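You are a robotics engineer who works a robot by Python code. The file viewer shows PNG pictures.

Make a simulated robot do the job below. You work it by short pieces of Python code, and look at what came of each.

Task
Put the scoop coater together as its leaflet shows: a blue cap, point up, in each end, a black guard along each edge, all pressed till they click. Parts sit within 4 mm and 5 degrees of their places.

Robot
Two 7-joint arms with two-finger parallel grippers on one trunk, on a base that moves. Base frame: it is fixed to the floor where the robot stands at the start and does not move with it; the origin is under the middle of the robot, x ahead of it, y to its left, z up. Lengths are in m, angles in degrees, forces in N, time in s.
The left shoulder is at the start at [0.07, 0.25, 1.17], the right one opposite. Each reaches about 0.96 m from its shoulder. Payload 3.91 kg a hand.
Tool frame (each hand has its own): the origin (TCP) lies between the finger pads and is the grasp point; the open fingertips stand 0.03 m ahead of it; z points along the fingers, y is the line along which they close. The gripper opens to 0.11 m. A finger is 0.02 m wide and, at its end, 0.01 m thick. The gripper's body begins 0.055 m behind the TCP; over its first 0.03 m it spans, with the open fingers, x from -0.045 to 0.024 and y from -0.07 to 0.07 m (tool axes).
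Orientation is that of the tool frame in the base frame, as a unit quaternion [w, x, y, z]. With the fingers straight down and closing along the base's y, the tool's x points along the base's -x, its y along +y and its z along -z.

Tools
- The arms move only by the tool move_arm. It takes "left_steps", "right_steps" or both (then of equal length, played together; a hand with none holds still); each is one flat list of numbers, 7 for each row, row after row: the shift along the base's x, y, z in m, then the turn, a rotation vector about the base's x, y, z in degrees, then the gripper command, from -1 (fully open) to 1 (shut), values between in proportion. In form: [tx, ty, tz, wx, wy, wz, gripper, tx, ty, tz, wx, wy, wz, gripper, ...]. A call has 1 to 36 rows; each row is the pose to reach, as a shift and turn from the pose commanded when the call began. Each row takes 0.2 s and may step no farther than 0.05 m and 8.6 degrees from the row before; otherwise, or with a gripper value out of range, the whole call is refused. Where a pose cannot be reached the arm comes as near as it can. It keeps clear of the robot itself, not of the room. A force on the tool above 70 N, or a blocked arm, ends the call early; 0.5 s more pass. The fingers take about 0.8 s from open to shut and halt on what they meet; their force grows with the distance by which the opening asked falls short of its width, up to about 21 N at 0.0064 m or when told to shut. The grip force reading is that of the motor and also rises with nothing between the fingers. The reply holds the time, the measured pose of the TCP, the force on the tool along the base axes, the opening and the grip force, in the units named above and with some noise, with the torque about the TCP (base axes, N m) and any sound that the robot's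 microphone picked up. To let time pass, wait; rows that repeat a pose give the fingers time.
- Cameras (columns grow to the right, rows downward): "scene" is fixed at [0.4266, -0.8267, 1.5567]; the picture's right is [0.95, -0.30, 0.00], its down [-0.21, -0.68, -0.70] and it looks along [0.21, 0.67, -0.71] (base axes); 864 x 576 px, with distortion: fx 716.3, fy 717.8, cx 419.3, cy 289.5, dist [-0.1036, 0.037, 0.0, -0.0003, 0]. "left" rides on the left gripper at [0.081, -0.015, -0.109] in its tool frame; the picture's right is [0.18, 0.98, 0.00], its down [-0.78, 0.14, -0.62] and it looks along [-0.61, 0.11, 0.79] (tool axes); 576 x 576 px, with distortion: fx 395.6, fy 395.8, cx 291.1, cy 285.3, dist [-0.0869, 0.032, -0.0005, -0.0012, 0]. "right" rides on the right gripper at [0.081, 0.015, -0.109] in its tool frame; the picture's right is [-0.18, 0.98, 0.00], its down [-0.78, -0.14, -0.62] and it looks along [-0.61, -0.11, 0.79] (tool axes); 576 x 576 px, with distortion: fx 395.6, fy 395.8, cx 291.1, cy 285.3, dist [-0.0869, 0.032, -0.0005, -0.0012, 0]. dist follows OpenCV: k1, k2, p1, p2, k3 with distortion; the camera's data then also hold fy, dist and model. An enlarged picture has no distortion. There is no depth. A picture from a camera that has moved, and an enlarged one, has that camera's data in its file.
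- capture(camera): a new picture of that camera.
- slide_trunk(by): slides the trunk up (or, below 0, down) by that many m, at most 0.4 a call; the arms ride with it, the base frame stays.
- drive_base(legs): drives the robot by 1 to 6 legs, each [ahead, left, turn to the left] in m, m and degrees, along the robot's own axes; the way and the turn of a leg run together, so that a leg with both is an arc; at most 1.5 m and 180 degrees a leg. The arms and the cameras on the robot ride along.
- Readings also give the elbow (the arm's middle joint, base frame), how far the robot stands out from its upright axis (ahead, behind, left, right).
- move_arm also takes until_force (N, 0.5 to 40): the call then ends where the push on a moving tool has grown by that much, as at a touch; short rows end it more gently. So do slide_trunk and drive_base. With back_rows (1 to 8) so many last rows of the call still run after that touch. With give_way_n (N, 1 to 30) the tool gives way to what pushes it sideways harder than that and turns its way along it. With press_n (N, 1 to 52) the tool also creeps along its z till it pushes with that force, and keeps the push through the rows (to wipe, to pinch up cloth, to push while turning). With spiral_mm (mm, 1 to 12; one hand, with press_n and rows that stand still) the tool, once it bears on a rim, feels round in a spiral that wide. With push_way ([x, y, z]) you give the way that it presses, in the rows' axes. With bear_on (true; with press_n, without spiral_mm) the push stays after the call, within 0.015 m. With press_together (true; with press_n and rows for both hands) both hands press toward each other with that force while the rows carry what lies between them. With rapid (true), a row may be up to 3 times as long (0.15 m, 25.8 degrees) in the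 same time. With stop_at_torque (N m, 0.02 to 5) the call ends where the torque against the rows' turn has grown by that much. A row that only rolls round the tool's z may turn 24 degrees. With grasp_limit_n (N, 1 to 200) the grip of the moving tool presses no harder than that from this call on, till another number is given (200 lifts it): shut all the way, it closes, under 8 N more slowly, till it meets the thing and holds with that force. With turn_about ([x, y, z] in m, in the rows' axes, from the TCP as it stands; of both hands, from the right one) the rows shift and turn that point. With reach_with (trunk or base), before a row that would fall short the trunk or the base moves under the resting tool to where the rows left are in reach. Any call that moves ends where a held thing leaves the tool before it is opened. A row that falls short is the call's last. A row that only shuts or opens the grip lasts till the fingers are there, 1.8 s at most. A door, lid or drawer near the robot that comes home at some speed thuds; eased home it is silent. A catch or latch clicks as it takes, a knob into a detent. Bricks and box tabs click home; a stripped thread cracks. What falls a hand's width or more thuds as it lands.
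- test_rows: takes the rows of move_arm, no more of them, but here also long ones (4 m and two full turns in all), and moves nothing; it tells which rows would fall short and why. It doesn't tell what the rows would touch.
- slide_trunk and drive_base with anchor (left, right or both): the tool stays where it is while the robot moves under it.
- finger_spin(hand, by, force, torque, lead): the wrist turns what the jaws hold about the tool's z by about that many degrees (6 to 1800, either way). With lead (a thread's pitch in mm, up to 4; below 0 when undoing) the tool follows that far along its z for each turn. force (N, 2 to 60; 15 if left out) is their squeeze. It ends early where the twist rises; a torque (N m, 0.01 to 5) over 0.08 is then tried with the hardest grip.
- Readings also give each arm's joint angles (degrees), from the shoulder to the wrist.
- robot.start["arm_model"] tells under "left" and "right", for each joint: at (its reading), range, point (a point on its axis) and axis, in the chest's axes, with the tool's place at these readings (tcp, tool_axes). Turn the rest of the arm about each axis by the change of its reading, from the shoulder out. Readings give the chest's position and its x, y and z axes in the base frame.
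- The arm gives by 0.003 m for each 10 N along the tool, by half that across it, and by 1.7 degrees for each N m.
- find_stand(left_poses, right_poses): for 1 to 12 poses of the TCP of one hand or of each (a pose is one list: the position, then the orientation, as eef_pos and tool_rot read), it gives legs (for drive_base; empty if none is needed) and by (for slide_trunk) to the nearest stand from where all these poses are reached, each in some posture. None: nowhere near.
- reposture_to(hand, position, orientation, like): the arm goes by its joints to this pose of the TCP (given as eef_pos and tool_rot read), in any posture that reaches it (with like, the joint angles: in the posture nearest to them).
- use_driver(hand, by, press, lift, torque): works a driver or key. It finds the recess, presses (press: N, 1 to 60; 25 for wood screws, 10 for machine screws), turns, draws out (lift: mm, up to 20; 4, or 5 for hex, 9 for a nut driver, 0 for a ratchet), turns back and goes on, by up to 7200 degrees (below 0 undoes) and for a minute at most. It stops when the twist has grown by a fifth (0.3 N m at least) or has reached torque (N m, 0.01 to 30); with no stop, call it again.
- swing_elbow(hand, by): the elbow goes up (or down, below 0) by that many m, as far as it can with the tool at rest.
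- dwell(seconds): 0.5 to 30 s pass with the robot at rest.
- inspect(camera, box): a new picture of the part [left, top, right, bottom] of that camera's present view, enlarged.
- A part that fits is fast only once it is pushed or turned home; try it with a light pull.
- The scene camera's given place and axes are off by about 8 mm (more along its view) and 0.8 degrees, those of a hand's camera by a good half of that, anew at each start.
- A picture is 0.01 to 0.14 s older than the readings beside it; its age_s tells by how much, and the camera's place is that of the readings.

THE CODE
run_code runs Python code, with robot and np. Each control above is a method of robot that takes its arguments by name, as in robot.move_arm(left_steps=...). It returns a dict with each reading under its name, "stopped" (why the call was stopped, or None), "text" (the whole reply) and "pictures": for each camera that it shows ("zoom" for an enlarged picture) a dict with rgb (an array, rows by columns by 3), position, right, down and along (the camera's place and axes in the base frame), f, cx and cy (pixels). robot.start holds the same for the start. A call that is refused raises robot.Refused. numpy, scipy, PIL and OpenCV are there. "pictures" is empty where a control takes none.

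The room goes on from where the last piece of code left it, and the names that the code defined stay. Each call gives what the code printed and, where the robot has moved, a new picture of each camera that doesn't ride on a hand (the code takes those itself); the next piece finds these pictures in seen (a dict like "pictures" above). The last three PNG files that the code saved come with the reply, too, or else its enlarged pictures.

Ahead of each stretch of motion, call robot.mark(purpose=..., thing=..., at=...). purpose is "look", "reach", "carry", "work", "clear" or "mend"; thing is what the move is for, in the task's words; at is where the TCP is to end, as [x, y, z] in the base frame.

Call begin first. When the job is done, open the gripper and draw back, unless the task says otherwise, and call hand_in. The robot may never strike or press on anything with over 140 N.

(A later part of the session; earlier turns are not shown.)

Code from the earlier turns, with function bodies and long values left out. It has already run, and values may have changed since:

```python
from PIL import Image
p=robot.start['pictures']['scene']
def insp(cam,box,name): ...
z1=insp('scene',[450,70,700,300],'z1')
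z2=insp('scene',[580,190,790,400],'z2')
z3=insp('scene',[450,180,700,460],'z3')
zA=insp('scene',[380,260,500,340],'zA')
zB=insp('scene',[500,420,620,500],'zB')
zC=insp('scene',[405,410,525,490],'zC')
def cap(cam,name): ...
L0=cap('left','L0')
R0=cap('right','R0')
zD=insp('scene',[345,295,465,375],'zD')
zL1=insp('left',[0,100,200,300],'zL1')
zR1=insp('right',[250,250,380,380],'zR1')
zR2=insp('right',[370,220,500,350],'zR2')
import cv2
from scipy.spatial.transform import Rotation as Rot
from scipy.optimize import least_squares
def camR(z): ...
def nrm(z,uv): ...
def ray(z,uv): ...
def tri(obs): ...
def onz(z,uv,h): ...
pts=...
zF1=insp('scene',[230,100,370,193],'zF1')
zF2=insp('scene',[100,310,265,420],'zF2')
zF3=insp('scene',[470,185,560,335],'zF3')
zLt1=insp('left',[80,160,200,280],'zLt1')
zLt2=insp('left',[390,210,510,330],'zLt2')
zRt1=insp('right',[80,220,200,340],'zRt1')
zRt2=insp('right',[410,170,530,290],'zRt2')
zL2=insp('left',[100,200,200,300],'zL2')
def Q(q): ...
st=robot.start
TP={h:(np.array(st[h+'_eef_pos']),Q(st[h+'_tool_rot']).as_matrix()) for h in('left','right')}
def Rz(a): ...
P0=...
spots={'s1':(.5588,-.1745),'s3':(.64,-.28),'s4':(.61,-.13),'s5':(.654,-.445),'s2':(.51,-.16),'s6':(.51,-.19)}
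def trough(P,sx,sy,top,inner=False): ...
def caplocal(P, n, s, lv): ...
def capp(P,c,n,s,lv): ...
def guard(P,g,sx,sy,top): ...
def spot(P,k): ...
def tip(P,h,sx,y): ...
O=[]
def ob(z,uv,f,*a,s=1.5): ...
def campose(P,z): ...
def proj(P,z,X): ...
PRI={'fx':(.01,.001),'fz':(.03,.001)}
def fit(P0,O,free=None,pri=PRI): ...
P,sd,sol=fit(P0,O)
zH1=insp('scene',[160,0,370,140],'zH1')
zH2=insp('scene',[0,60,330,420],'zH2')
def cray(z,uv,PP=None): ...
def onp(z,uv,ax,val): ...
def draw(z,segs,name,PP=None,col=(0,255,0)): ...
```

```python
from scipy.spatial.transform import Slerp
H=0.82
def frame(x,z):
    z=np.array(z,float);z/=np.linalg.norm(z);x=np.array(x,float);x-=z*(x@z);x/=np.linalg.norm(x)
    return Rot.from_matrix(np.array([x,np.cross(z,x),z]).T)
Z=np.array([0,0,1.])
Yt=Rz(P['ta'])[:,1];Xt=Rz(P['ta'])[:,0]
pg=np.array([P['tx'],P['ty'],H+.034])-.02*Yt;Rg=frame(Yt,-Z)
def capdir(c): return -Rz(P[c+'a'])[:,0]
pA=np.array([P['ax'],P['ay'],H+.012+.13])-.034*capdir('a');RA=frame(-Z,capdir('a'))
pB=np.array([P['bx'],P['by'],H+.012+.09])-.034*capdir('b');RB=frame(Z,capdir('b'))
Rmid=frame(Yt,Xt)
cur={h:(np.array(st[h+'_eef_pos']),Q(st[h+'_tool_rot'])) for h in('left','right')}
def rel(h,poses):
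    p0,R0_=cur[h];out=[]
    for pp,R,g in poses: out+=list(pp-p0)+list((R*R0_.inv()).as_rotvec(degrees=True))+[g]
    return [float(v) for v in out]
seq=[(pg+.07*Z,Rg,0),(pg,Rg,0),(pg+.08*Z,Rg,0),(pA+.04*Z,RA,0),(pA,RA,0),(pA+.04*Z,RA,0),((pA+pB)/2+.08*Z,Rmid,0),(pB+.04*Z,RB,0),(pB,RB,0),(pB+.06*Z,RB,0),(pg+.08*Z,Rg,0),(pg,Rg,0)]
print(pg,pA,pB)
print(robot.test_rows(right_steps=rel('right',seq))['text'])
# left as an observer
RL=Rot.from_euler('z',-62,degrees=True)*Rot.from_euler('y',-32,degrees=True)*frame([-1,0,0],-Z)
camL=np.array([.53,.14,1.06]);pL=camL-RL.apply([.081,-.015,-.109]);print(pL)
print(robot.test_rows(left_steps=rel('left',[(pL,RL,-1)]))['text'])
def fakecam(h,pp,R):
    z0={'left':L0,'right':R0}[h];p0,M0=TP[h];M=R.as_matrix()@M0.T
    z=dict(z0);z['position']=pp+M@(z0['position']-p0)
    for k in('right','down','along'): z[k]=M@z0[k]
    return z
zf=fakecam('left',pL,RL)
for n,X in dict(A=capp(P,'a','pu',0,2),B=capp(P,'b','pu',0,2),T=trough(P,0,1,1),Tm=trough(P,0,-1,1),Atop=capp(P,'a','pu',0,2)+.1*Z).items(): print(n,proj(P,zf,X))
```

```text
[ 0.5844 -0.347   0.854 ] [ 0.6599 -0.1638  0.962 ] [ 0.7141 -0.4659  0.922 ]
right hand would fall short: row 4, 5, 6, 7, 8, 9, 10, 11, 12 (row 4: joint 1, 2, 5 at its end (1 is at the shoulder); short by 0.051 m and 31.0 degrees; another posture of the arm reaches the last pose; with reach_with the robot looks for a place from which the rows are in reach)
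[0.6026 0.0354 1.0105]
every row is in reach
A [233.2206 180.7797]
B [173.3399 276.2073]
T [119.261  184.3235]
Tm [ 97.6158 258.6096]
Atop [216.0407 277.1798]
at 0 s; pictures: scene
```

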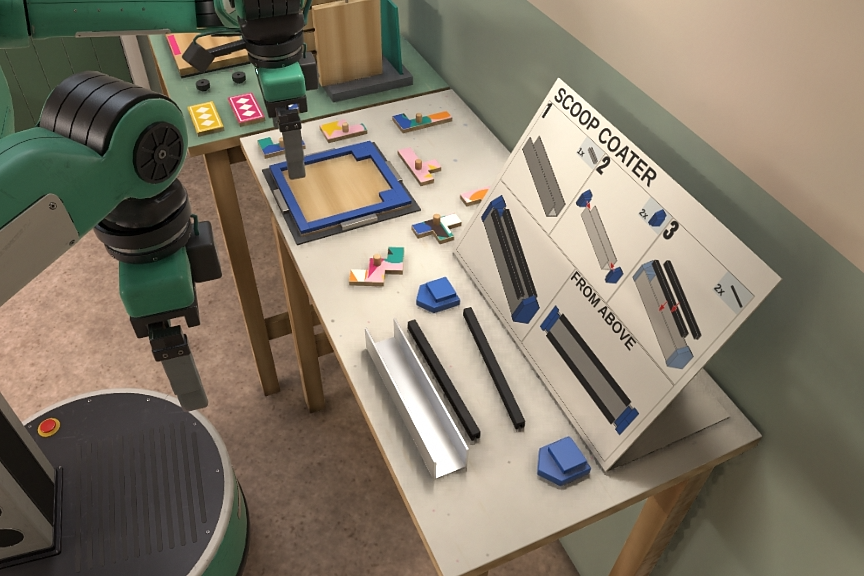

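```python
AM=st['arm_model'];CH=np.array(st['chest position']);CA=np.array(st['chest axes']).T
def fk(h,q,ch=None):
    m=AM[h];R=np.eye(3);t=np.zeros(3);ps=[]
    for i in range(7):
        a=np.array(m['axis'][i]);a/=np.linalg.norm(a);pt=np.array(m['point'][i]);ps.append(R@pt+t)
        Ri=Rot.from_rotvec(a*np.radians(q[i]-m['at'][i])).as_matrix()
        t=t+R@(pt-Ri@pt);R=R@Ri
    c=CH if ch is None else ch
    return c+CA@(R@np.array(m['tcp'])+t),CA@R@np.array(m['tool_axes']).T,[c+CA@x for x in ps]
print(fk('right',AM['right']['at']))
def ik(h,pp,R,q0,fix=None,ch=None):
    def res(q):
        a,M,_=fk(h,q,ch);r=[(a-pp)*1000,Rot.from_matrix(M@R.as_matrix().T).as_rotvec()*300,(q-np.array(q0))*.001]
        if fix: r.append([q[fix[0]]-fix[1]])
        return np.concatenate(r)
    s=least_squares(res,np.array(q0,float));return s.x,s.cost
def interp(a,b,n):
    S=Slerp([0,1],Rot.concatenate([a[1],b[1]]));return [(a[0]+(b[0]-a[0])*t,S(t)) for t in np.linspace(0,1,n+1)[1:]]
for j3 in (7,30,50,70):
    print('j3',j3);q=np.array(AM['right']['at']);a=cur['right']
    for i,b in enumerate(seq):
        for pp,R in interp(a,b,6): q,c=ik('right',pp,R,q,(2,q[2]+np.clip(j3-q[2],-12,12)))
        a=b
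        if i in(1,4,6,8,11): print(i,q.round(0),round(c,2),fk('right',q)[2][3])
```

```text
(array([ 0.3525, -0.3997,  1.1239]), array([[-1.    , -0.0013,  0.0018],
       [-0.0013,  1.    ,  0.    ],
       [-0.0018,  0.    , -1.    ]]), [array([ 0.0707, -0.1748,  1.1704]), array([ 0.0707, -0.2504,  1.1705]), array([ 0.064 , -0.3659,  1.2023]), array([ 0.0672, -0.6346,  1.2832]), array([ 0.1664, -0.5688,  1.2987]), array([ 0.3521, -0.3996,  1.3139]), array([ 0.3522, -0.3997,  1.2589])])
j3 7
1 [-57. 158.   7.  98. -38.  30. -77.] 0.0 [ 0.3924 -0.3996  1.3565]
4 [ -64.  184.    7.  114. -179.   87.   -4.] 0.0 [ 0.4367 -0.2172  1.3295]
6 [ -55.  153.    7.  113. -205.   72.   75.] 0.0 [ 0.3752 -0.43    1.3586]
8 [ -70.  139.    7.   91. -226.   66.  177.] 0.0 [ 0.3623 -0.5119  1.2539]
11 [ -57.  158.    7.   98. -398.   30.  283.] 0.0 [ 0.3924 -0.3996  1.3565]
j3 30
1 [-64. 139.  30.  98. -71.  48. -58.] 0.0 [ 0.3559 -0.5054  1.2889]
4 [ -73.  157.   30.  114. -195.   83.  -35.] 0.0 [ 0.4321 -0.395   1.2647]
6 [ -64.  131.   30.  113. -209.   61.   51.] 0.0 [ 0.3227 -0.5443  1.2729]
8 [ -78.  124.   30.   91. -235.   52.  164.] 0.0 [ 0.2993 -0.5778  1.2016]
11 [ -64.  139.   30.   98. -251.  -48.  122.] 0.0 [ 0.3559 -0.5053  1.2889]
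j3 50
1 [-76. 129.  50.  98. -84.  61. -54.] 0.0 [ 0.3317 -0.5493  1.2242]
4 [ -86.  144.   50.  114. -203.   77.  -53.] 0.0 [ 0.4016 -0.4757  1.1808]
6 [ -78.  122.   50.  113. -210.   54.   38.] 0.0 [ 0.292  -0.5822  1.2062]
8 [ -90.  117.   50.   91. -240.   44.  157.] 0.0 [ 0.2635 -0.6012  1.1586]
11 [ -76.  130.   50.   98. -264.  -61.  126.] 0.0 [ 0.3317 -0.5493  1.2242]
j3 70
1 [-89. 125.  70.  98. -92.  71. -54.] 0.0 [ 0.314  -0.5685  1.1668]
4 [-101.  137.   70.  114. -208.   71.  -67.] 0.0 [ 0.3673 -0.5111  1.1039]
6 [ -93.  117.   70.  113. -209.   49.   27.] 0.0 [ 0.2707 -0.5969  1.1533]
8 [-104.  113.   70.   91. -242.   38.  152.] 0.0 [ 0.2388 -0.6107  1.1223]
11 [ -89.  125.   70.   98. -272.  -71.  126.] 0.0 [ 0.314  -0.5685  1.1668]
at 0 s; pictures: none, as the robot has not moved
```

```python
RG=np.array(AM['right']['range'])
wrap=lambda a:(a+180)%360-180
def sols(pp,R,ch=None,j3s=range(-80,81,20)):
    out=[]
    for j3 in j3s:
        for q0 in([-30,60,j3,100,-60,60,0],[-30,130,j3,100,-60,60,0],[20,10,j3,100,-60,60,0]):
            q,c=ik('right',pp,R,q0,(2,j3),ch);q=wrap(q)
            if c>.5 or np.any(q[:4]<RG[:4,0]) or np.any(q[:4]>RG[:4,1]): continue
            if q[5]<0: q[4]+=180;q[5]*=-1;q[6]+=180;q=wrap(q)
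            if not any(np.abs(q-o).max()<3 for o in out): out.append(q)
    return sorted(out,key=lambda q:q[1])
for n,(pp,R) in dict(g=(pg,Rg),A=(pA,RA),mid=(seq[6][0],Rmid),B=(pB,RB)).items():
    print(n)
    for q in sols(pp,R,j3s=[-80,-60,-45,-30,-20,-10,0,10,20,40,60]): print('  ',q.round(0),fk('right',q)[2][3].round(2))
```

```text
g
   [  42.  -22.   40.   98.  135.  115. -141.] [ 0.33 -0.12  0.9 ]
   [  32.   -6.   20.   98.  161.  126. -122.] [ 0.3  -0.22  0.84]
   [  30.    5.   10.   98.  179.  128. -108.] [ 0.29 -0.29  0.83]
   [  29.   15.   -0.   98. -164.  126.  -94.] [ 0.27 -0.35  0.84]
   [  30.   25.  -10.   98. -148.  122.  -82.] [ 0.27 -0.42  0.86]
   [  32.   34.  -20.   98. -136.  116.  -73.] [ 0.27 -0.47  0.9 ]
   [  37.   41.  -30.   98. -127.  109.  -67.] [ 0.27 -0.51  0.93]
   [  45.   49.  -45.   98. -117.  101.  -61.] [ 0.27 -0.54  0.99]
   [  55.   53.  -60.   98. -110.   93.  -58.] [ 0.28 -0.56  1.03]
   [  69.   56.  -80.   98. -103.   84.  -55.] [ 0.29 -0.57  1.09]
   [-60. 146.  20.  98. -61.  40. -63.] [ 0.37 -0.47  1.32]
A
   [   8.  -14.   -0.  114. -172.   33.  160.] [ 0.14 -0.15  0.79]
   [   9.   -0.  -10.  114.  173.   33. -173.] [ 0.15 -0.24  0.78]
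   [  13.   12.  -20.  114.  162.   36. -149.] [ 0.17 -0.33  0.79]
   [  18.   23.  -30.  114.  154.   41. -131.] [ 0.2  -0.39  0.82]
   [  27.   34.  -45.  114.  149.   48. -112.] [ 0.24 -0.46  0.87]
   [ 38.  41. -60. 114. 148.  54. -98.] [ 0.27 -0.5   0.93]
   [ 54.  45. -80. 114. 149.  61. -85.] [ 0.31 -0.52  1.  ]
mid
   [  21.   -8.   20.  113. -151.   50. -125.] [ 0.23 -0.2   0.81]
   [  17.    4.   10.  113. -155.   43. -108.] [ 0.21 -0.28  0.8 ]
   [  16.   18.   -0.  113. -162.   38.  -87.] [ 0.2  -0.37  0.81]
   [  17.   31.  -10.  113. -172.   35.  -64.] [ 0.19 -0.45  0.85]
   [ 21.  41. -20. 113. 178.  34. -44.] [ 0.2  -0.51  0.89]
   [ 26.  49. -30. 113. 170.  35. -28.] [ 0.2  -0.54  0.93]
   [ 36.  56. -45. 113. 162.  38. -11.] [ 0.22 -0.58  0.99]
   [ 47.  61. -60. 113. 158.  40.   1.] [ 0.23 -0.59  1.03]
   [ 63.  64. -80. 113. 154.  44.  13.] [ 0.25 -0.6   1.08]
   [-59. 139.  20. 113. 152.  65.  60.] [ 0.34 -0.51  1.31]
B
   [  39.  -13.   60.   91. -135.   66.  -79.] [ 0.33 -0.18  0.87]
   [  26.   -2.   40.   91. -124.   52.  -65.] [ 0.26 -0.25  0.82]
   [  16.   15.   20.   91. -116.   34.  -50.] [ 0.2  -0.36  0.81]
   [  13.   25.   10.   91. -115.   24.  -40.] [ 0.17 -0.42  0.82]
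   [  12.   35.    0.   91. -119.   14.  -25.] [ 0.16 -0.48  0.85]
   [  13.   44.  -10.   91. -144.    7.    9.] [ 0.16 -0.52  0.89]
   [ 16.  51. -20.  91. 151.   6.  81.] [ 0.16 -0.56  0.93]
   [ 21.  56. -30.  91. 125.  11. 114.] [ 0.17 -0.58  0.96]
   [ 29.  62. -45.  91. 116.  18. 130.] [ 0.18 -0.6   1.  ]
   [ 39.  65. -60.  91. 115.  23. 138.] [ 0.19 -0.61  1.04]
   [ 54.  68. -80.  91. 115.  29. 144.] [ 0.21 -0.61  1.07]
at 0 s; pictures: none, as the robot has not moved
```

```python
Rg=frame(-Yt,-Z);pg=np.array([P['tx'],P['ty'],H+.034])+.02*Yt
ppre=pg+.11*Z
for j3 in(-45,-60):
    q1,c=ik('right',ppre,Rg,[55,53,-60,98,70,-93,-58],(2,j3));print(q1.round(1),c)
    q0=np.array(AM['right']['at'])
    for t in np.linspace(0,1,9):
        a,M,ps=fk('right',q0+(q1-q0)*t);d=ppre-cur['right'][0];d/=np.linalg.norm(d);e=a-cur['right'][0]
        print(a,M[:,2].round(2),round(np.linalg.norm(e-d*(e@d)),3),ps[3].round(2))
Rmid=frame(-Yt,Xt)
seq=[(pg,Rg),(pg+.08*Z,Rg),(pA+.04*Z,RA),(pA,RA),((pA+pB)/2+.08*Z,Rmid),(pB,RB),(pB+.06*Z,RB),(pg+.08*Z,Rg),(pg,Rg)]
q=q1;a=(ppre,Rg)
for b in seq:
    for pp,R in interp(a,b,6): q,c=ik('right',pp,R,q)
    a=b;print(q.round(0),fk('right',q)[2][3].round(2))
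```

```text
[  55.8   46.4  -45.   102.7   70.3 -112.   -53. ] 0.00033945156057047014
[ 0.3525 -0.3997  1.1239] [ 0.  0. -1.] 0.003 [ 0.07 -0.63  1.28]
[ 0.3997 -0.3177  1.1482] [ 0.16  0.61 -0.78] 0.086 [ 0.07 -0.65  1.23]
[ 0.4619 -0.2875  1.2213] [ 0.38  0.89 -0.27] 0.174 [ 0.09 -0.65  1.18]
[ 0.5365 -0.3238  1.2808] [0.63 0.75 0.19] 0.241 [ 0.11 -0.65  1.14]
[ 0.6131 -0.3905  1.275 ] [0.87 0.38 0.31] 0.276 [ 0.14 -0.64  1.1 ]
[ 0.6714 -0.4323  1.1977] [1.   0.06 0.03] 0.263 [ 0.18 -0.62  1.06]
[ 0.6875 -0.4186  1.0875] [ 0.9  -0.04 -0.44] 0.197 [ 0.23 -0.6   1.04]
[ 0.6512 -0.3633  0.9977] [ 0.53  0.01 -0.85] 0.095 [ 0.27 -0.57  1.03]
[ 0.5801 -0.3072  0.964 ] [ 0. -0. -1.] 0.0 [ 0.32 -0.53  1.02]
[  65.9   51.5  -60.   102.7   77.6 -103.4  -50.4] 0.0001838340074002925
[ 0.3525 -0.3997  1.1239] [ 0.  0. -1.] 0.003 [ 0.07 -0.63  1.28]
[ 0.3944 -0.3202  1.1449] [ 0.14  0.6  -0.79] 0.082 [ 0.07 -0.65  1.24]
[ 0.4547 -0.288   1.2124] [ 0.34  0.89 -0.3 ] 0.164 [ 0.08 -0.65  1.19]
[ 0.5306 -0.3172  1.2674] [0.6  0.79 0.14] 0.229 [ 0.11 -0.65  1.15]
[ 0.6101 -0.3743  1.2613] [0.85 0.46 0.26] 0.262 [ 0.14 -0.64  1.11]
[ 0.6707 -0.4094  1.1882] [ 0.99  0.17 -0.  ] 0.249 [ 0.18 -0.63  1.09]
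[ 0.6877 -0.3969  1.0837] [ 0.89  0.05 -0.45] 0.184 [ 0.22 -0.61  1.07]
[ 0.6515 -0.3509  0.9972] [ 0.52  0.05 -0.85] 0.087 [ 0.27 -0.58  1.07]
[ 0.5801 -0.3072  0.964 ] [ 0. -0. -1.] 0.0 [ 0.31 -0.55  1.07]
[ 57.  51. -64. 100.  70. -93. -53.] [ 0.3  -0.55  1.03]
[  63.   52.  -61.  102.   76. -100.  -51.] [ 0.31 -0.55  1.06]
[ 16.  13. -21. 117. -15. -42.  29.] [ 0.2  -0.34  0.8 ]
[ 13.  12. -20. 114. -18. -36.  31.] [ 0.17 -0.33  0.79]
[ 33.  55. -41. 113. -16. -37. -15.] [ 0.21 -0.57  0.97]
[ 34.  64. -52.  91. -65. -20. -46.] [ 0.19 -0.6   1.02]
[ 41.  69. -56.  96. -49. -20. -57.] [ 0.19 -0.62  1.06]
[  60.   50.  -56.  102.   73. -103.  -52.] [ 0.31 -0.55  1.05]
[ 54.  50. -59. 100.  68. -95. -53.] [ 0.3  -0.54  1.02]
at 0 s; pictures: none, as the robot has not moved
```

```python
Rg1=frame(Yt,-Z);pg1=np.array([P['tx'],P['ty'],H+.034])-.02*Yt
def T(seq,dz=0):
    r=robot.test_rows(right_steps=rel('right',[(a+dz*Z,b,0) for a,b in seq]));return r
Rm1=frame(Yt,Xt);Rm2=frame(-Yt,Xt);pm=(pA+pB)/2+.08*Z
pA2=pA-.04*Z;RA2=frame(Z,capdir('a'));pB2=pB+.04*Z;RB2=frame(-Z,capdir('b'))
pre=[(pg1+.1*Z,Rg1),(pg1,Rg1),(pg1+.1*Z,Rg1)]
V={'Bup,m2,Adn':pre+[(pB+.05*Z,RB),(pB,RB),(pB+.05*Z,RB),(pm,Rm2),(pA+.04*Z,RA),(pA,RA),(pg1+.1*Z,Rg1),(pg1,Rg1)],
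'Bup,m1,Adn':pre+[(pB+.05*Z,RB),(pB,RB),(pB+.05*Z,RB),(pm,Rm1),(pA+.04*Z,RA),(pA,RA),(pg1+.1*Z,Rg1),(pg1,Rg1)],
'Bdn,m1,Aup':pre+[(pB2+.05*Z,RB2),(pB2,RB2),(pB2+.05*Z,RB2),(pm,Rm1),(pA2+.04*Z,RA2),(pA2,RA2),(pg1+.1*Z,Rg1),(pg1,Rg1)],
'Bdn,m2,Aup':pre+[(pB2+.05*Z,RB2),(pB2,RB2),(pB2+.05*Z,RB2),(pm,Rm2),(pA2+.04*Z,RA2),(pA2,RA2),(pg1+.1*Z,Rg1),(pg1,Rg1)]}
for dz in(0,.1,.2):
    for k,s in V.items():
        try: r=T(s,dz);print(dz,k,r['text'])
        except robot.Refused as e: print(k,e)
print(r)
```

```text
0 Bup,m2,Adn right hand would fall short: row 4, 5, 6, 7, 8, 9, 10 (row 4: joint 1 at its end (1 is at the shoulder); short by 0.064 m and 47.0 degrees; another posture of the arm reaches the last pose; with reach_with the robot looks for a place from which the rows are in reach)
0 Bup,m1,Adn right hand would fall short: row 4, 5, 6, 7, 8, 9, 10, 11 (row 4: joint 1 at its end (1 is at the shoulder); short by 0.064 m and 47.0 degrees; another posture of the arm reaches the last pose; with reach_with the robot looks for a place from which the rows are in reach)
0 Bdn,m1,Aup right hand would fall short: row 4, 5, 6, 7, 8, 9, 10, 11 (row 4: joint 1, 5 at its end (1 is at the shoulder); short by 0.051 m and 35.0 degrees; another posture of the arm reaches the last pose; with reach_with the robot looks for a place from which the rows are in reach)
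0 Bdn,m2,Aup right hand would fall short: row 4, 5, 6, 7, 8, 9, 10, 11 (row 4: joint 1, 5 at its end (1 is at the shoulder); short by 0.051 m and 35.0 degrees; another posture of the arm reaches the last pose; with reach_with the robot looks for a place from which the rows are in reach)
0.1 Bup,m2,Adn right hand would fall short: row 7, 8, 9, 10 (row 7: joint 2, 5 at its end (1 is at the shoulder); short by 0.082 m and 143.0 degrees; another posture of the arm reaches the last pose; with reach_with the robot looks for a place from which the rows are in reach)
0.1 Bup,m1,Adn right hand would fall short: row 8, 9, 10, 11 (row 8: joint 2, 7 at its end (1 is at the shoulder); short by 0.075 m and 48.0 degrees; another posture of the arm reaches the last pose; with reach_with the robot looks for a place from which the rows are in reach)
0.1 Bdn,m1,Aup right hand would fall short: row 4, 5, 6, 7, 8, 9, 10, 11 (row 4: joint 1, 5 at its end (1 is at the shoulder); short by 0.028 m and 20.0 degrees; another posture of the arm reaches the last pose; with reach_with the robot looks for a place from which the rows are in reach)
0.1 Bdn,m2,Aup right hand would fall short: row 4, 5, 6, 7, 8, 9, 10, 11 (row 4: joint 1, 5 at its end (1 is at the shoulder); short by 0.028 m and 20.0 degrees; another posture of the arm reaches the last pose; with reach_with the robot looks for a place from which the rows are in reach)
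0.2 Bup,m2,Adn right hand would fall short: row 7, 8, 9, 10 (row 7: joint 1, 5, 7 at its end (1 is at the shoulder); short by 0.006 m and 12.0 degrees; another posture of the arm reaches the last pose; with reach_with the robot looks for a place from which the rows are in reach)
0.2 Bup,m1,Adn right hand would fall short: row 8, 9, 10, 11 (row 8: joint 2, 7 at its end (1 is at the shoulder); short by 0.08 m and 50.0 degrees; another posture of the arm reaches the last pose; with reach_with the robot looks for a place from which the rows are in reach)
0.2 Bdn,m1,Aup right hand would fall short: row 4, 5, 7, 8, 9, 10, 11 (row 4: joint 1, 5 at its end (1 is at the shoulder); short by 0.004 m and 3.0 degrees; another posture of the arm reaches the last pose; with reach_with the robot looks for a place from which the rows are in reach)
0.2 Bdn,m2,Aup right hand would fall short: row 4, 5, 7, 8, 9, 10, 11 (row 4: joint 1, 5 at its end (1 is at the shoulder); short by 0.004 m and 3.0 degrees; another posture of the arm reaches the last pose; with reach_with the robot looks for a place from which the rows are in reach)
{'stopped': None, 'text': 'right hand would fall short: row 4, 5, 7, 8, 9, 10, 11 (row 4: joint 1, 5 at its end (1 is at the shoulder); short by 0.004 m and 3.0 degrees; another posture of the arm reaches the last pose; with reach_with the robot looks for a place from which the rows are in reach)', 'right hand would fall short': 'row 4, 5, 7, 8, 9, 10, 11 (row 4: joint 1, 5 at its end (1 is at the shoulder); short by 0.004 m and 3.0 degrees; another posture of the arm reaches the last pose; with reach_with the robot looks for a place from which the rows are in reach)', 'pictures': {}}
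at 0 s; pictures: scene
```

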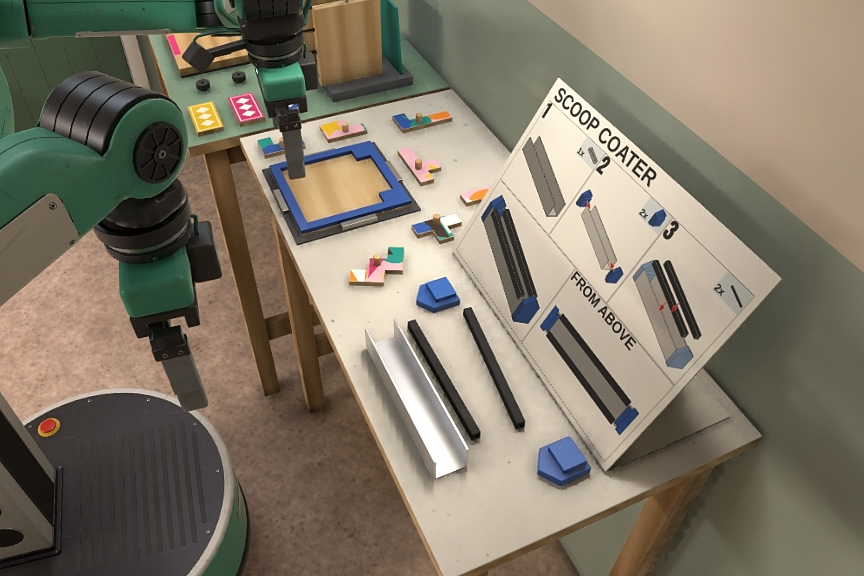

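```python
Rg,pg=Rg1,pg1;ppre=pg+.09*Z
def jpath(q0,q1):
    a0=fk('right',q0)[0];d=fk('right',q1)[0]-a0;d/=np.linalg.norm(d)
    for t in np.linspace(0,1,7):
        a,M,ps=fk('right',q0+(q1-q0)*t);e=a-a0
        print('  ',a,M[:,2].round(2),M[:,0].round(2),round(np.linalg.norm(e-d*(e@d)),3),ps[3].round(2))
q1,c=ik('right',ppre,Rg,[55,53,-60,98,-110,93,-58],(2,-62));print(q1.round(1),c)
jpath(np.array(AM['right']['at']),q1)
q2,c=ik('right',pB+.05*Z,RB,[41,69,-56,96,-49,-20,-57],(2,-62));print(q2.round(1),c)
jpath(q1,q2)
q=q2;a=(pB+.05*Z,RB)
for b in [(pB,RB),(pm,Rm2),(pA,RA),(pg+.09*Z,Rg),(pg,Rg),(np.array([.698,-.3035,.852]),frame([0,1,0],-Z))]:
    for pp,R in interp(a,b,6): q,c=ik('right',pp,R,q,(2,-62))
    a=b;print(q.round(0),fk('right',q)[2][3].round(2))
```

```text
[  65.3   55.5  -62.   100.4 -102.4   99.4  -55.7] 0.00011259817395589782
   [ 0.3525 -0.3997  1.1239] [ 0.  0. -1.] [-1. -0. -0.] 0.0 [ 0.07 -0.63  1.28]
   [ 0.383  -0.4297  1.0977] [ 0.04  0.08 -1.  ] [-0.94  0.33 -0.01] 0.037 [ 0.07 -0.65  1.22]
   [ 0.4171 -0.4442  1.062 ] [ 0.05  0.14 -0.99] [-0.81  0.58  0.05] 0.06 [ 0.09 -0.65  1.17]
   [ 0.4559 -0.4404  1.0229] [ 0.04  0.18 -0.98] [-0.64  0.76  0.11] 0.067 [ 0.13 -0.64  1.12]
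   [ 0.4981 -0.4195  0.9871] [ 0.02  0.17 -0.99] [-0.45  0.88  0.14] 0.058 [ 0.18 -0.63  1.09]
   [ 0.5416 -0.3861  0.9597] [-0.    0.11 -0.99] [-0.27  0.96  0.11] 0.034 [ 0.24 -0.6   1.08]
   [ 0.5844 -0.347   0.944 ] [-0.  0. -1.] [-0.11  0.99 -0.  ] 0.0 [ 0.29 -0.57  1.08]
[ 44.7  68.9 -62.   95.  -52.9 -21.9 -51.6] 4.963476672187008e-05
   [ 0.5844 -0.347   0.944 ] [-0.  0. -1.] [-0.11  0.99 -0.  ] 0.0 [ 0.29 -0.57  1.08]
   [ 0.6049 -0.3122  0.9247] [ 0.13  0.31 -0.94] [-0.06  0.95  0.3 ] 0.043 [ 0.28 -0.58  1.07]
   [ 0.6301 -0.2909  0.9249] [ 0.29  0.54 -0.79] [0.01 0.82 0.57] 0.074 [ 0.26 -0.59  1.07]
   [ 0.6598 -0.2929  0.938 ] [ 0.49  0.65 -0.57] [0.08 0.62 0.78] 0.091 [ 0.24 -0.6   1.06]
   [ 0.6896 -0.324   0.955 ] [ 0.71  0.62 -0.34] [0.1  0.39 0.91] 0.088 [ 0.22 -0.6   1.06]
   [ 0.711  -0.3838  0.9679] [ 0.89  0.43 -0.14] [0.08 0.17 0.98] 0.059 [ 0.21 -0.61  1.06]
   [ 0.7141 -0.4659  0.972 ] [0.99 0.12 0.  ] [ 0. -0.  1.] 0.0 [ 0.19 -0.62  1.06]
[ 41.  66. -62.  91. -65. -24. -42.] [ 0.2  -0.61  1.04]
[ 48.  61. -62. 113. -23. -41.   2.] [ 0.23 -0.59  1.04]
[ 40.  41. -62. 114. -32. -55.  83.] [ 0.28 -0.5   0.94]
[ 65.  55. -62. 100.  78. -99. 124.] [ 0.29 -0.57  1.08]
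[ 56.  54. -62.  98.  71. -92. 122.] [ 0.28 -0.56  1.04]
[ 63.  37. -62.  73.  66. -94. 120.] [ 0.37 -0.47  1.03]
at 0 s; pictures: none, as the robot has not moved
```

```python
RL=Rot.from_euler('z',-74,degrees=True)*Rot.from_euler('y',-35,degrees=True)*frame([-1,0,0],-Z)
camL=np.array([.47,.10,1.04]);pL=camL-RL.apply([.081,-.015,-.109]);print(pL)
zf=fakecam('left',pL,RL)
for n,X in dict(A=capp(P,'a','pu',0,2),B=capp(P,'b','pu',0,2),T=trough(P,-1,1,1)-.012*Xt,Tm=trough(P,-1,-1,1)-.012*Xt).items(): print(n,proj(P,zf,X))
grip={'left':-1.,'right':-1.}
def upd(r):
    global last
    last=r
    for h in('left','right'):
        if h+'_eef_pos' in r: cur[h]=(np.array(r[h+'_eef_pos']),Q(r[h+'_tool_rot']))
    return r
def G(gap): return 1-gap/.055
def path(h,wps,v=.04,w=7.5,blend=.35,nmin=3):
    # wps: (pos,Rot,grip); rounded corners, eased ends
    K=[(cur[h][0],cur[h][1],grip[h])]+list(wps)
    L=[max(np.linalg.norm(b[0]-a[0])/v,np.degrees((b[1]*a[1].inv()).magnitude())/w,.3) for a,b in zip(K,K[1:])]
    s=np.r_[0,np.cumsum(L)];S=Slerp(s,Rot.concatenate([k[1] for k in K]));PP=np.array([k[0] for k in K]);gg=[k[2] for k in K]
    n=max(nmin,int(np.ceil(s[-1]+1.5)));sp=np.minimum(1,np.minimum(np.arange(1,n+1),np.arange(n,0,-1))/2.5);ts=np.cumsum(sp)/sp.sum()*s[-1]
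    out=[]
    for t in ts:
        t=min(t,s[-1]);b=min(3*blend,t,s[-1]-t);u=np.clip(t+np.linspace(-b,b,9),0,s[-1])
        out.append((np.array([np.interp(u,s,PP[:,i]).mean() for i in range(3)]),S(u).mean(),float(np.interp(t,s,gg))))
    return out
def brief(r,h='right'):
    print({k:r[k] for k in r if k in('stopped','time') or (k.startswith(h)) or 'sound' in k or 'heard' in k})
def go(h,poses,**kw):
    r=robot.move_arm(**{h+'_steps':rel(h,poses)},**kw);grip[h]=poses[-1][2];upd(r);return r
ps=path('left',[(pL,RL,-1)])
t=robot.test_rows(left_steps=rel('left',ps))['text'];print(len(ps),t)
if t.startswith('every'):
    robot.mark(purpose='clear',thing='room for the trough over the blue cap',at=list(map(float,pL)))
    r=go('left',ps);brief(r,'left')
    def wq(R): x,y,z,w=R.as_quat();return [float(w),float(x),float(y),float(z)]
    robot.mark(purpose='reach',thing='scoop coater trough',at=list(map(float,pg)))
    r=upd(robot.reposture_to(hand='right',position=list(map(float,ppre)),orientation=wq(Rg),like=list(map(float,q1))));print(r['text'])
    L1=cap('left','L1');R1=cap('right','R1');L1['cam']='left';R1['cam']='right'
```

```text
[ 0.5199 -0.0197  0.9972]
A [383.9387 188.4803]
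B [297.577  282.3619]
T [233.3947 194.6738]
Tm [206.4288 267.3413]
13 every row is in reach
{'stopped': None, 'time': 3.6, 'left_eef_pos': [0.5184, -0.0192, 0.9978], 'left_tool_rot': [0.241, 0.572, 0.763, -0.181], 'left_wrist_force': [-0.2, -0.4, 0.2], 'left_wrist_torque': [-0.03, -0.02, 0.0], 'left_finger_gap': 0.1102, 'left_finger_force': 0.1, 'left_joint angles': [71.2, 30.6, -70.7, 115.6, 74.7, -70.3, 7.2], 'left_elbow': [0.4089, 0.4398, 1.0638], "left joints allow a turn about the tool's z of": [180.0, -190.0]}
time: 7.0
left_eef_pos: [0.5184, -0.0191, 0.9978]
left_tool_rot: [0.241, 0.572, 0.763, -0.181]
left_wrist_force: [-0.8, -1.0, -0.5]
left_wrist_torque: [0.0, 0.0, 0.0]
left_finger_gap: 0.1102
left_finger_force: 0.1
left_joint angles: [71.2, 30.6, -70.7, 115.8, 74.6, -70.3, 7.3]
left_elbow: [0.4089, 0.4398, 1.0638]
right_eef_pos: [0.5841, -0.3462, 0.9438]
right_tool_rot: [-0.002, 0.667, 0.745, -0.002]
right_wrist_force: [0.4, 0.3, 0.9]
right_wrist_torque: [0.03, -0.01, -0.01]
right_finger_gap: 0.11
right_finger_force: 0.1
right_joint angles: [64.9, 55.7, -61.3, 101.2, -102.3, 99.8, -55.5]
right_elbow: [0.2917, -0.5693, 1.0757]
trunk travel left (down, up): [-0.605, 0.335]
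robot x, y, heading: [-0.0006, 0.0026, 0.1]
stands out: [0.655, 0.29, 0.513, 0.655]
chest position: [0.0049, -0.0006, 1.169]
chest axes: [[1.0, 0.0001, -0.0039], [-0.0001, 1.0, 0.0009], [0.0039, -0.0009, 1.0]]
at 7 s; pictures: scene, L1.png, R1.png
```

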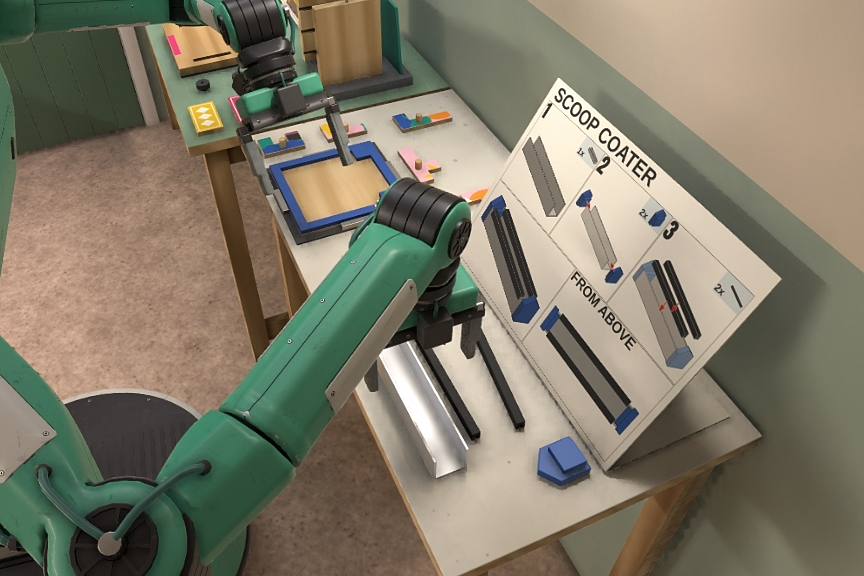

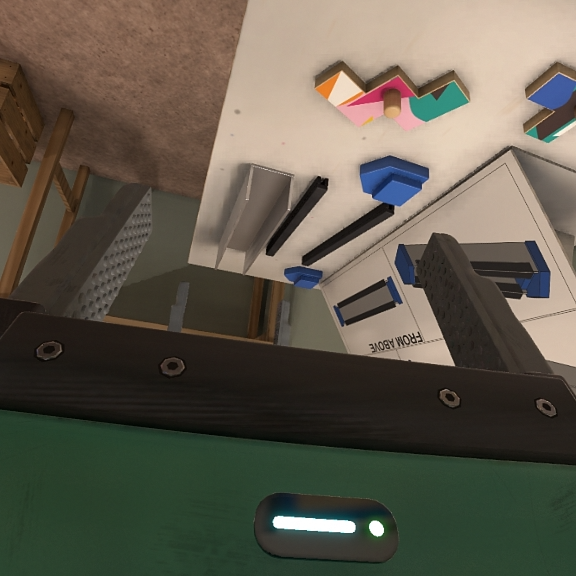

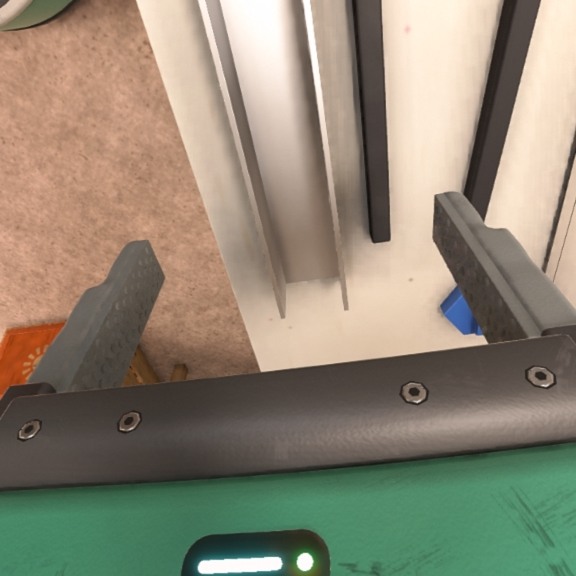

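```python
def insp(cam,box,name=None):
    z=robot.inspect(camera=cam,box=[float(b) for b in box])['pictures']['zoom'];z['cam']=cam
    if name: Image.fromarray(z['rgb']).save(name+'.png')
    return z
def save(name,*ims): Image.fromarray(np.hstack([i['rgb'] if isinstance(i,dict) else i for i in ims])).save(name+'.png')
l1T=insp('left',[236,140,332,236]);l1A=insp('left',[346,135,442,231]);l1B=insp('left',[250,215,346,311]);l1M=insp('left',[190,205,286,301])
r1T=insp('right',[265,245,361,341]);r1G=insp('right',[350,205,446,301])
save('a',l1T,l1A);save('b',l1B,l1M);save('c',r1T,r1G)
```

```text
at 7 s; pictures: a.png, b.png, c.png
```

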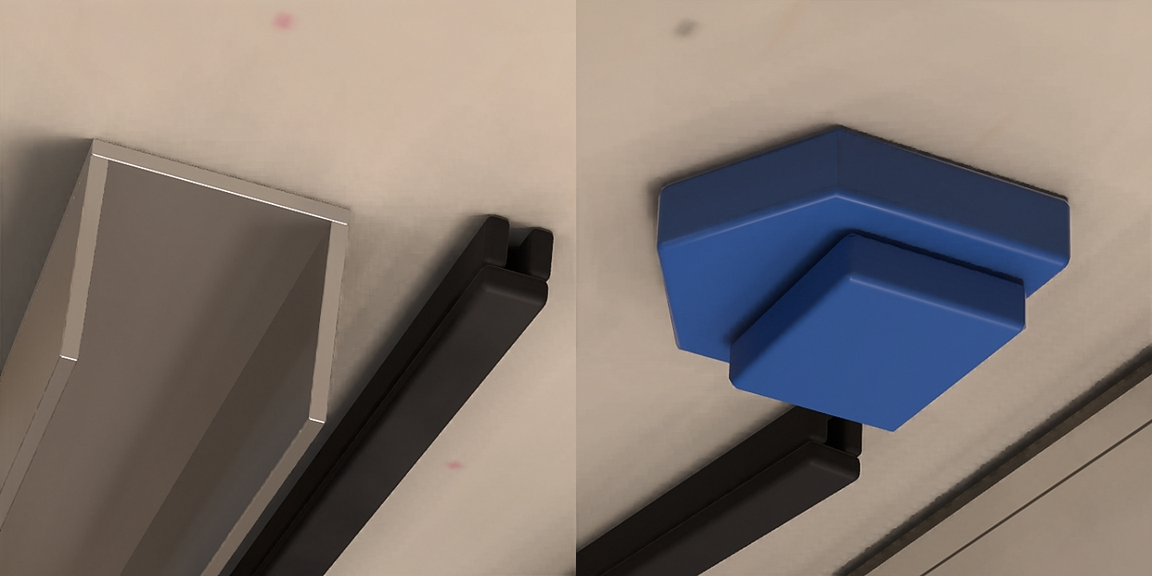

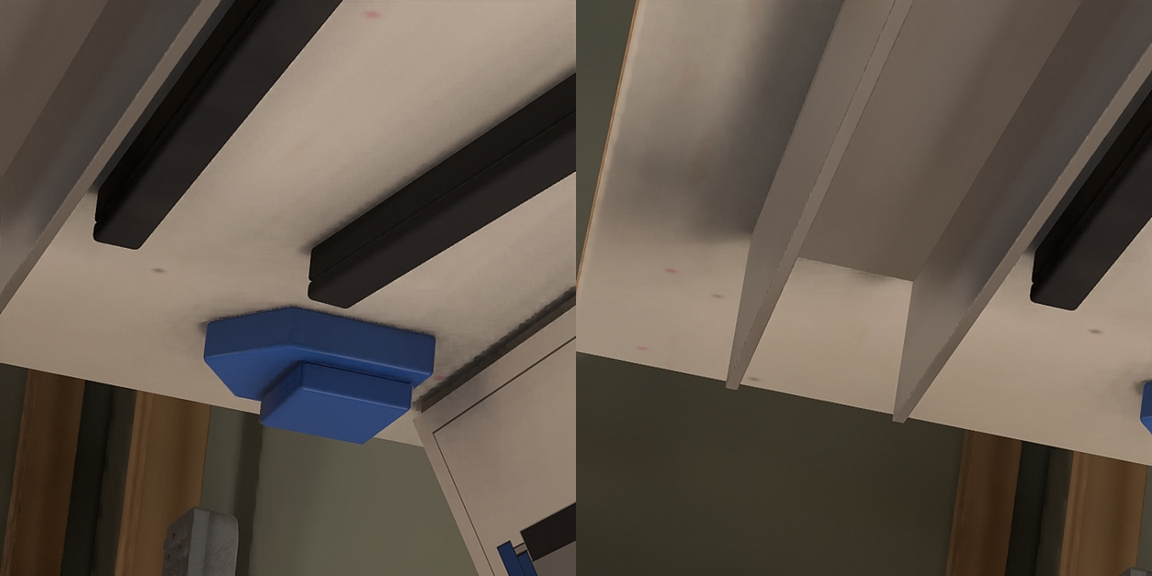

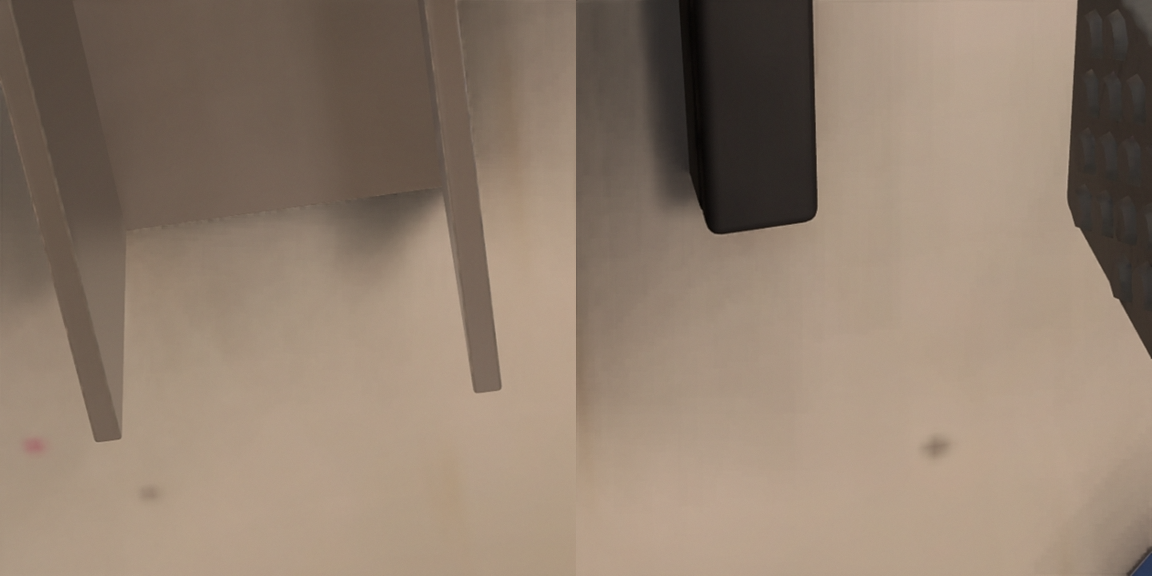

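```python
for z in(L1,l1T,l1A,l1B,R1,r1T,r1G): print(z['position'],z['along'],z['right'])
for uv,a in [((94,138),(-1,1,0)),((349,210),(1,1,0)),((108,158),(-1,1,0,1)),((331,220),(1,1,0,1)),((60,356),(-1,1,1)),((77,360),(-1,1,1,1)),((309,418),(1,1,1,1)),((326,422),(1,1,1))]: ob(l1T,uv,trough,*a)
for uv,a in [((151,388),(-1,-1,1)),((162,390),(-1,-1,1,1)),((317,420),(1,-1,1,1)),((328,422),(1,-1,1)),((337,281),(1,-1,0,1)),((176,232),(-1,-1,0))]: ob(l1M,uv,trough,*a)
for uv,a in [((95,442),(-1,-1,1)),((122,439),(-1,-1,1,1)),((474,393),(1,-1,1,1)),((502,390),(1,-1,1)),((127,231),(-1,-1,0,1)),((442,188),(1,-1,0,1))]: ob(r1T,uv,trough,*a)
P.update(s7x=.56,s7y=-.48,s8x=.575,s8y=-.49)
ob(l1T,(283,21),spot,'s1');ob(l1T,(455,465),spot,'s3');ob(l1A,(109,29),spot,'s4');ob(l1B,(158,270),spot,'s5');ob(r1G,(359,447),spot,'s5');ob(R1,(407,29.5),spot,'s3',s=.7)
ob(r1T,(34,446),spot,'s7');ob(r1T,(150,493),spot,'s8');ob(l1M,(94,270),spot,'s7');ob(l1M,(141,296),spot,'s8');ob(zR1,(46,103),spot,'s7');ob(zR1,(26,147),spot,'s8')
for uv,a in [((85,186),('pt',1,0)),((81,247),('pt',1,1)),((264,125),('sh',-1,0)),((260,194),('sh',-1,1)),((494,199),('ba',-1,0)),((494,264),('ba',-1,1)),((102,349),('sh',1,1)),((276,231),('pu',-1,1)),((274,277),('pu',-1,2)),((449,281),('pb',-1,1)),((450,329),('pb',-1,2)),((317,432),('pb',1,2)),((153,387),('pu',1,2)),((154,342),('pu',1,1))]: ob(l1A,uv,capp,'a',*a,s=2)
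for uv,a in [((207,323),('pt',1,0)),((203,359),('pt',1,1)),((294,306),('sh',-1,0)),((291,344),('sh',-1,1)),((436,335),('ba',-1,0)),((434,373),('ba',-1,1)),((301,362),('pu',-1,1)),((299,387),('pu',-1,2)),((411,408),('pb',-1,2)),((364,444),('pb',1,2)),((260,424),('pu',1,2))]: ob(l1B,uv,capp,'b',*a,s=2)
for z,uv,a in [(l1T,(488,213),('g1',-1,1,0)),(l1T,(554,230),('g1',1,1,0)),(l1T,(547,303),('g1',1,1,1)),(l1B,(92,241),('g1',-1,-1,1)),(l1B,(138,250),('g1',1,-1,1)),(l1B,(307,299),('g2',-1,-1,1)),(l1B,(348,308),('g2',1,-1,1)),(l1B,(311,248),('g2',-1,-1,0)),(l1A,(284,475),('g2',1,1,1)),(r1G,(132,236),('g1',-1,-1,1)),(r1G,(242,221),('g1',1,-1,1))]: ob(z,uv,guard,*a,s=2)
P,sd,sol=fit(P,O)
print({k:round(float(v),4) for k,v in P.items()})
for z,uv,f,a,s in O:
    e=proj(P,z,f(P,*a))-uv
    if np.linalg.norm(e)>3: print(f.__name__,a,z['cam'],e)
```

```text
[0.4684 0.1008 1.0402] [ 0.3699 -0.8794 -0.2994] [ 0.9039  0.4151 -0.1025]
[0.4684 0.1008 1.0402] [ 0.3699 -0.8794 -0.2994] [ 0.9039  0.4151 -0.1025]
[0.4684 0.1008 1.0402] [ 0.3699 -0.8794 -0.2994] [ 0.9039  0.4151 -0.1025]
[0.4684 0.1008 1.0402] [ 0.3699 -0.8794 -0.2994] [ 0.9039  0.4151 -0.1025]
[ 0.5906 -0.2653  1.0537] [-0.044  -0.613  -0.7888] [ 0.9977 -0.0687 -0.0022]
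[ 0.5906 -0.2653  1.0537] [-0.044  -0.613  -0.7888] [ 0.9977 -0.0687 -0.0022]
[ 0.5906 -0.2653  1.0537] [-0.044  -0.613  -0.7888] [ 0.9977 -0.0687 -0.0022]
{'h': 0.8209, 'tx': 0.5823, 'ty': -0.3264, 'ta': 0.1156, 'TL': 0.2198, 'TW': 0.0438, 'TH': 0.0398, 'tw': 0.0028, 'tf': 0.0029, 'ax': 0.6936, 'ay': -0.1588, 'aa': 3.2512, 'bx': 0.7497, 'by': -0.4608, 'ba': 3.2646, 'W': 0.0493, 'Hs': 0.041, 'Hp': 0.0579, 'T': 0.0119, 'Wp': 0.036, 'u0': 0.0032, 'u1': 0.0346, 'D': 0.0087, 'g1x': 0.6285, 'g1y': -0.3013, 'g1a': 0.1129, 'g2x': 0.6987, 'g2y': -0.3023, 'g2a': -0.0102, 'GL': 0.1997, 'GW': 0.0117, 'GH': 0.0134, 'fx': 0.0097, 'fz': 0.0275, 'scene0': 0.0042, 'scene1': -0.007, 'scene2': -0.0162, 'scene3': -0.0061, 'scene4': 0.0027, 'scene5': -0.0045, 'left0': -0.0015, 'left1': 0.0038, 'left2': -0.0011, 'left3': 0.0054, 'left4': 0.0014, 'left5': 0.0038, 'right0': -0.0004, 'right1': -0.0034, 'right2': 0.0036, 'right3': 0.0006, 'right4': 0.0068, 'right5': -0.0051, 's1x': 0.5625, 's1y': -0.1761, 's3x': 0.6474, 's3y': -0.2841, 's4x': 0.6182, 's4y': -0.1328, 's5x': 0.6667, 's5y': -0.442, 's2x': 0.5147, 's2y': -0.1593, 's6x': 0.5195, 's6y': -0.1897, 's7x': 0.5613, 's7y': -0.4748, 's8x': 0.576, 's8y': -0.4842}
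capp ('a', 'pu', -1, 2) scene [ 2.3541 -3.0044]
capp ('a', 'pu', -1, 2) left [ 0.0715 -4.9836]
capp ('b', 'ba', 1, 1) scene [ 2.6164 -1.6751]
capp ('b', 'sh', -1, 1) scene [ 2.0231 -2.4885]
capp ('b', 'sh', 1, 0) scene [-3.7139  0.3646]
capp ('b', 'pu', 1, 2) scene [3.1009 3.7904]
guard ('g2', -1, -1, 1) scene [ 1.8994 -4.4005]
tip ('left', 1, -0.055) left [ 0.3102 10.5612]
tip ('left', -1, -0.055) left [-1.0475 15.0515]
tip ('left', 1, 0.055) left [-26.1457   3.8465]
tip ('left', -1, 0.055) left [-22.8954   0.7931]
tip ('right', 1, -0.055) right [ 2.3532 -2.9859]
tip ('right', -1, -0.055) right [ 3.3799 -1.6864]
tip ('right', 1, 0.055) right [-6.3343 -1.3678]
tip ('right', -1, 0.055) right [-5.4572  0.7185]
tip ('left', 0, -0.064) scene [ 5.42  -3.534]
tip ('right', 0, -0.064) scene [-6.9117 -2.0766]
trough (-1, -1, 0) left [-0.4982  4.5297]
capp ('a', 'pu', -1, 1) left [-1.5883 -3.7459]
capp ('b', 'pu', -1, 1) left [ 3.1289 -4.0176]
at 7 s; pictures: none, as the robot has not moved
```

```python
def addview(P,v,zs,sp=.001,sr=.003):
    for z in zs: z['view']=v
    for i in range(6): P.setdefault(f'{v}_{i}',0.);PRI[f'{v}_{i}']=(0,sp if i<3 else sr)
addview(P,'L0',[zL1,zL2,L0]);addview(P,'R0',[zR1,zR2,R0]);addview(P,'L1',[L1,l1T,l1A,l1B,l1M]);addview(P,'R1',[R1,r1T,r1G])
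zRt2b=dict(zRt2,view='R0');O=[(zRt2b if (z is zRt2 and f is spot) else z,uv,f,a,s) for z,uv,f,a,s in O]
def campose(P,z):
    c=z['cam'];e=np.array([P[f'{c}{i}'] for i in range(6)])
    if 'view' in z: e=e+np.array([P[f"{z['view']}_{i}"] for i in range(6)])
    if '_R' not in z: z['_R']=camR(z)
    R=z['_R'];return np.array(z['position'])+R@e[:3],R@cv2.Rodrigues(e[3:])[0]
P,sd,sol=fit(P,O)
print({k:round(float(v),4) for k,v in P.items()})
print({k:round(float(sd[k]),4) for k in('h','tx','ty','ta','aa','ba')})
for z,uv,f,a,s in O:
    e=proj(P,z,f(P,*a))-uv
    if np.linalg.norm(e)>3: print(f.__name__,a,z['cam'],e)
# trough as the right hand's own camera sees it (no view error)
o1,Ra=campose(P,R1);zz={k:v for k,v in R1.items() if k!='view'};o2,Rb=campose(P,zz)
toR=lambda X:o2+Rb@Ra.T@(X-o1)
c=np.array([P['tx'],P['ty'],P['h']]);print(c,toR(c),Rot.from_matrix(Rb@Ra.T).as_rotvec())
```

```text
{'h': 0.8201, 'tx': 0.5812, 'ty': -0.3272, 'ta': 0.1126, 'TL': 0.2187, 'TW': 0.0436, 'TH': 0.0396, 'tw': 0.0028, 'tf': 0.0029, 'ax': 0.6918, 'ay': -0.1608, 'aa': 3.2508, 'bx': 0.7469, 'by': -0.4614, 'ba': 3.2622, 'W': 0.0491, 'Hs': 0.0406, 'Hp': 0.0573, 'T': 0.0116, 'Wp': 0.0358, 'u0': 0.0031, 'u1': 0.0342, 'D': 0.0086, 'g1x': 0.6272, 'g1y': -0.3024, 'g1a': 0.1108, 'g2x': 0.6968, 'g2y': -0.3036, 'g2a': -0.0124, 'GL': 0.1987, 'GW': 0.0116, 'GH': 0.0132, 'fx': 0.0096, 'fz': 0.0295, 'scene0': 0.0046, 'scene1': -0.0042, 'scene2': -0.0108, 'scene3': -0.0055, 'scene4': 0.0018, 'scene5': -0.001, 'left0': -0.0016, 'left1': 0.0024, 'left2': 0.0034, 'left3': 0.0039, 'left4': -0.0041, 'left5': 0.0007, 'right0': 0.0003, 'right1': -0.0047, 'right2': 0.0061, 'right3': 0.0014, 'right4': 0.0018, 'right5': -0.0038, 's1x': 0.5619, 's1y': -0.1777, 's3x': 0.6459, 's3y': -0.2854, 's4x': 0.6171, 's4y': -0.1348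, 's5x': 0.6646, 's5y': -0.4424, 's2x': 0.5144, 's2y': -0.161, 's6x': 0.5191, 's6y': -0.1911, 's7x': 0.5597, 's7y': -0.4749, 's8x': 0.5743, 's8y': -0.4842, 'L0_0': -0.0002, 'L0_1': -0.0009, 'L0_2': -0.0003, 'L0_3': 0.0027, 'L0_4': -0.001, 'L0_5': 0.0015, 'R0_0': 0.0006, 'R0_1': 0.0002, 'R0_2': -0.0001, 'R0_3': 0.0003, 'R0_4': 0.0016, 'R0_5': 0.0001, 'L1_0': 0.001, 'L1_1': -0.0004, 'L1_2': -0.0002, 'L1_3': 0.001, 'L1_4': 0.0007, 'L1_5': 0.0005, 'R1_0': -0.0005, 'R1_1': 0.0009, 'R1_2': -0.0006, 'R1_3': -0.0014, 'R1_4': -0.0012, 'R1_5': 0.0002}
{'h': 0.0013, 'tx': 0.0008, 'ty': 0.0008, 'ta': 0.0023, 'aa': 0.0041, 'ba': 0.0048}
capp ('a', 'pu', -1, 2) left [ 0.2768 -3.8904]
capp ('b', 'sh', 1, 0) scene [-3.4034  0.3292]
capp ('b', 'pu', 1, 2) scene [3.2137 4.0322]
guard ('g1', -1, -1, 1) scene [ 3.145  -1.1477]
guard ('g2', -1, -1, 1) scene [ 1.737  -4.1092]
tip ('left', -1, -0.055) left [-0.3597  5.2833]
tip ('left', 0, -0.064) scene [ 1.9205 -8.2378]
tip ('right', 0, -0.064) scene [-11.5914  -0.7186]
trough (-1, -1, 0) left [-0.0623  3.4427]
capp ('a', 'pu', -1, 1) left [-1.5953 -3.4769]
capp ('b', 'pu', -1, 1) left [ 3.5721 -4.2218]
[ 0.5812 -0.3272  0.8201] [ 0.5819 -0.3265  0.819 ] [ 0.0014 -0.0009  0.0009]
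at 7 s; pictures: none, as the robot has not moved
```

```python
Yt=Rz(.113)[:,1];Xt=Rz(.113)[:,0]
pg=np.array([.582,-.3266,.853])-.02*Yt;Rg=frame(Yt,-Z)
pA=np.array([P['ax'],P['ay'],H+.012+.13])-.034*capdir('a');RA=frame(-Z,capdir('a'))
pB=np.array([P['bx'],P['by'],H+.012+.09])-.034*capdir('b');RB=frame(Z,capdir('b'))
s=[(pg,Rg),(pg+.1*Z,Rg),(pB+.05*Z,RB),(pB,RB),(pB+.05*Z,RB),(pm,Rm2),(pA+.04*Z,RA),(pA,RA),(pg+.1*Z,Rg),(pg,Rg)]
print(T(s)['text'])
ps=path('right',[(pg+.05*Z,Rg,G(.055)),(pg,Rg,G(.055))],v=.018)
print(len(ps))
r=go('right',ps);brief(r)
R2=cap('right','R2');l2=insp('left',[190,140,350,300],'l2')
```

```text
right hand would fall short: row 6, 7, 8, 9 (row 6: joint 3, 5 at its end (1 is at the shoulder); short by 0.034 m and 65.0 degrees; another posture of the arm reaches the last pose; with reach_with the robot looks for a place from which the rows are in reach)
7
{'stopped': None, 'time': 8.8, 'right_eef_pos': [0.5839, -0.346, 0.8533], 'right_tool_rot': [0.002, 0.667, 0.745, 0.002], 'right_wrist_force': [0.2, 0.6, 0.3], 'right_wrist_torque': [0.02, 0.01, -0.02], 'right_finger_gap': 0.0552, 'right_finger_force': 0.0, 'right_joint angles': [57.7, 54.8, -64.5, 98.6, -108.3, 90.6, -56.9], 'right_elbow': [0.2774, -0.5666, 1.0497], "right joints allow a turn about the tool's z of": [240.0, -110.0]}
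at 9 s; pictures: scene, R2.png, l2.png
```

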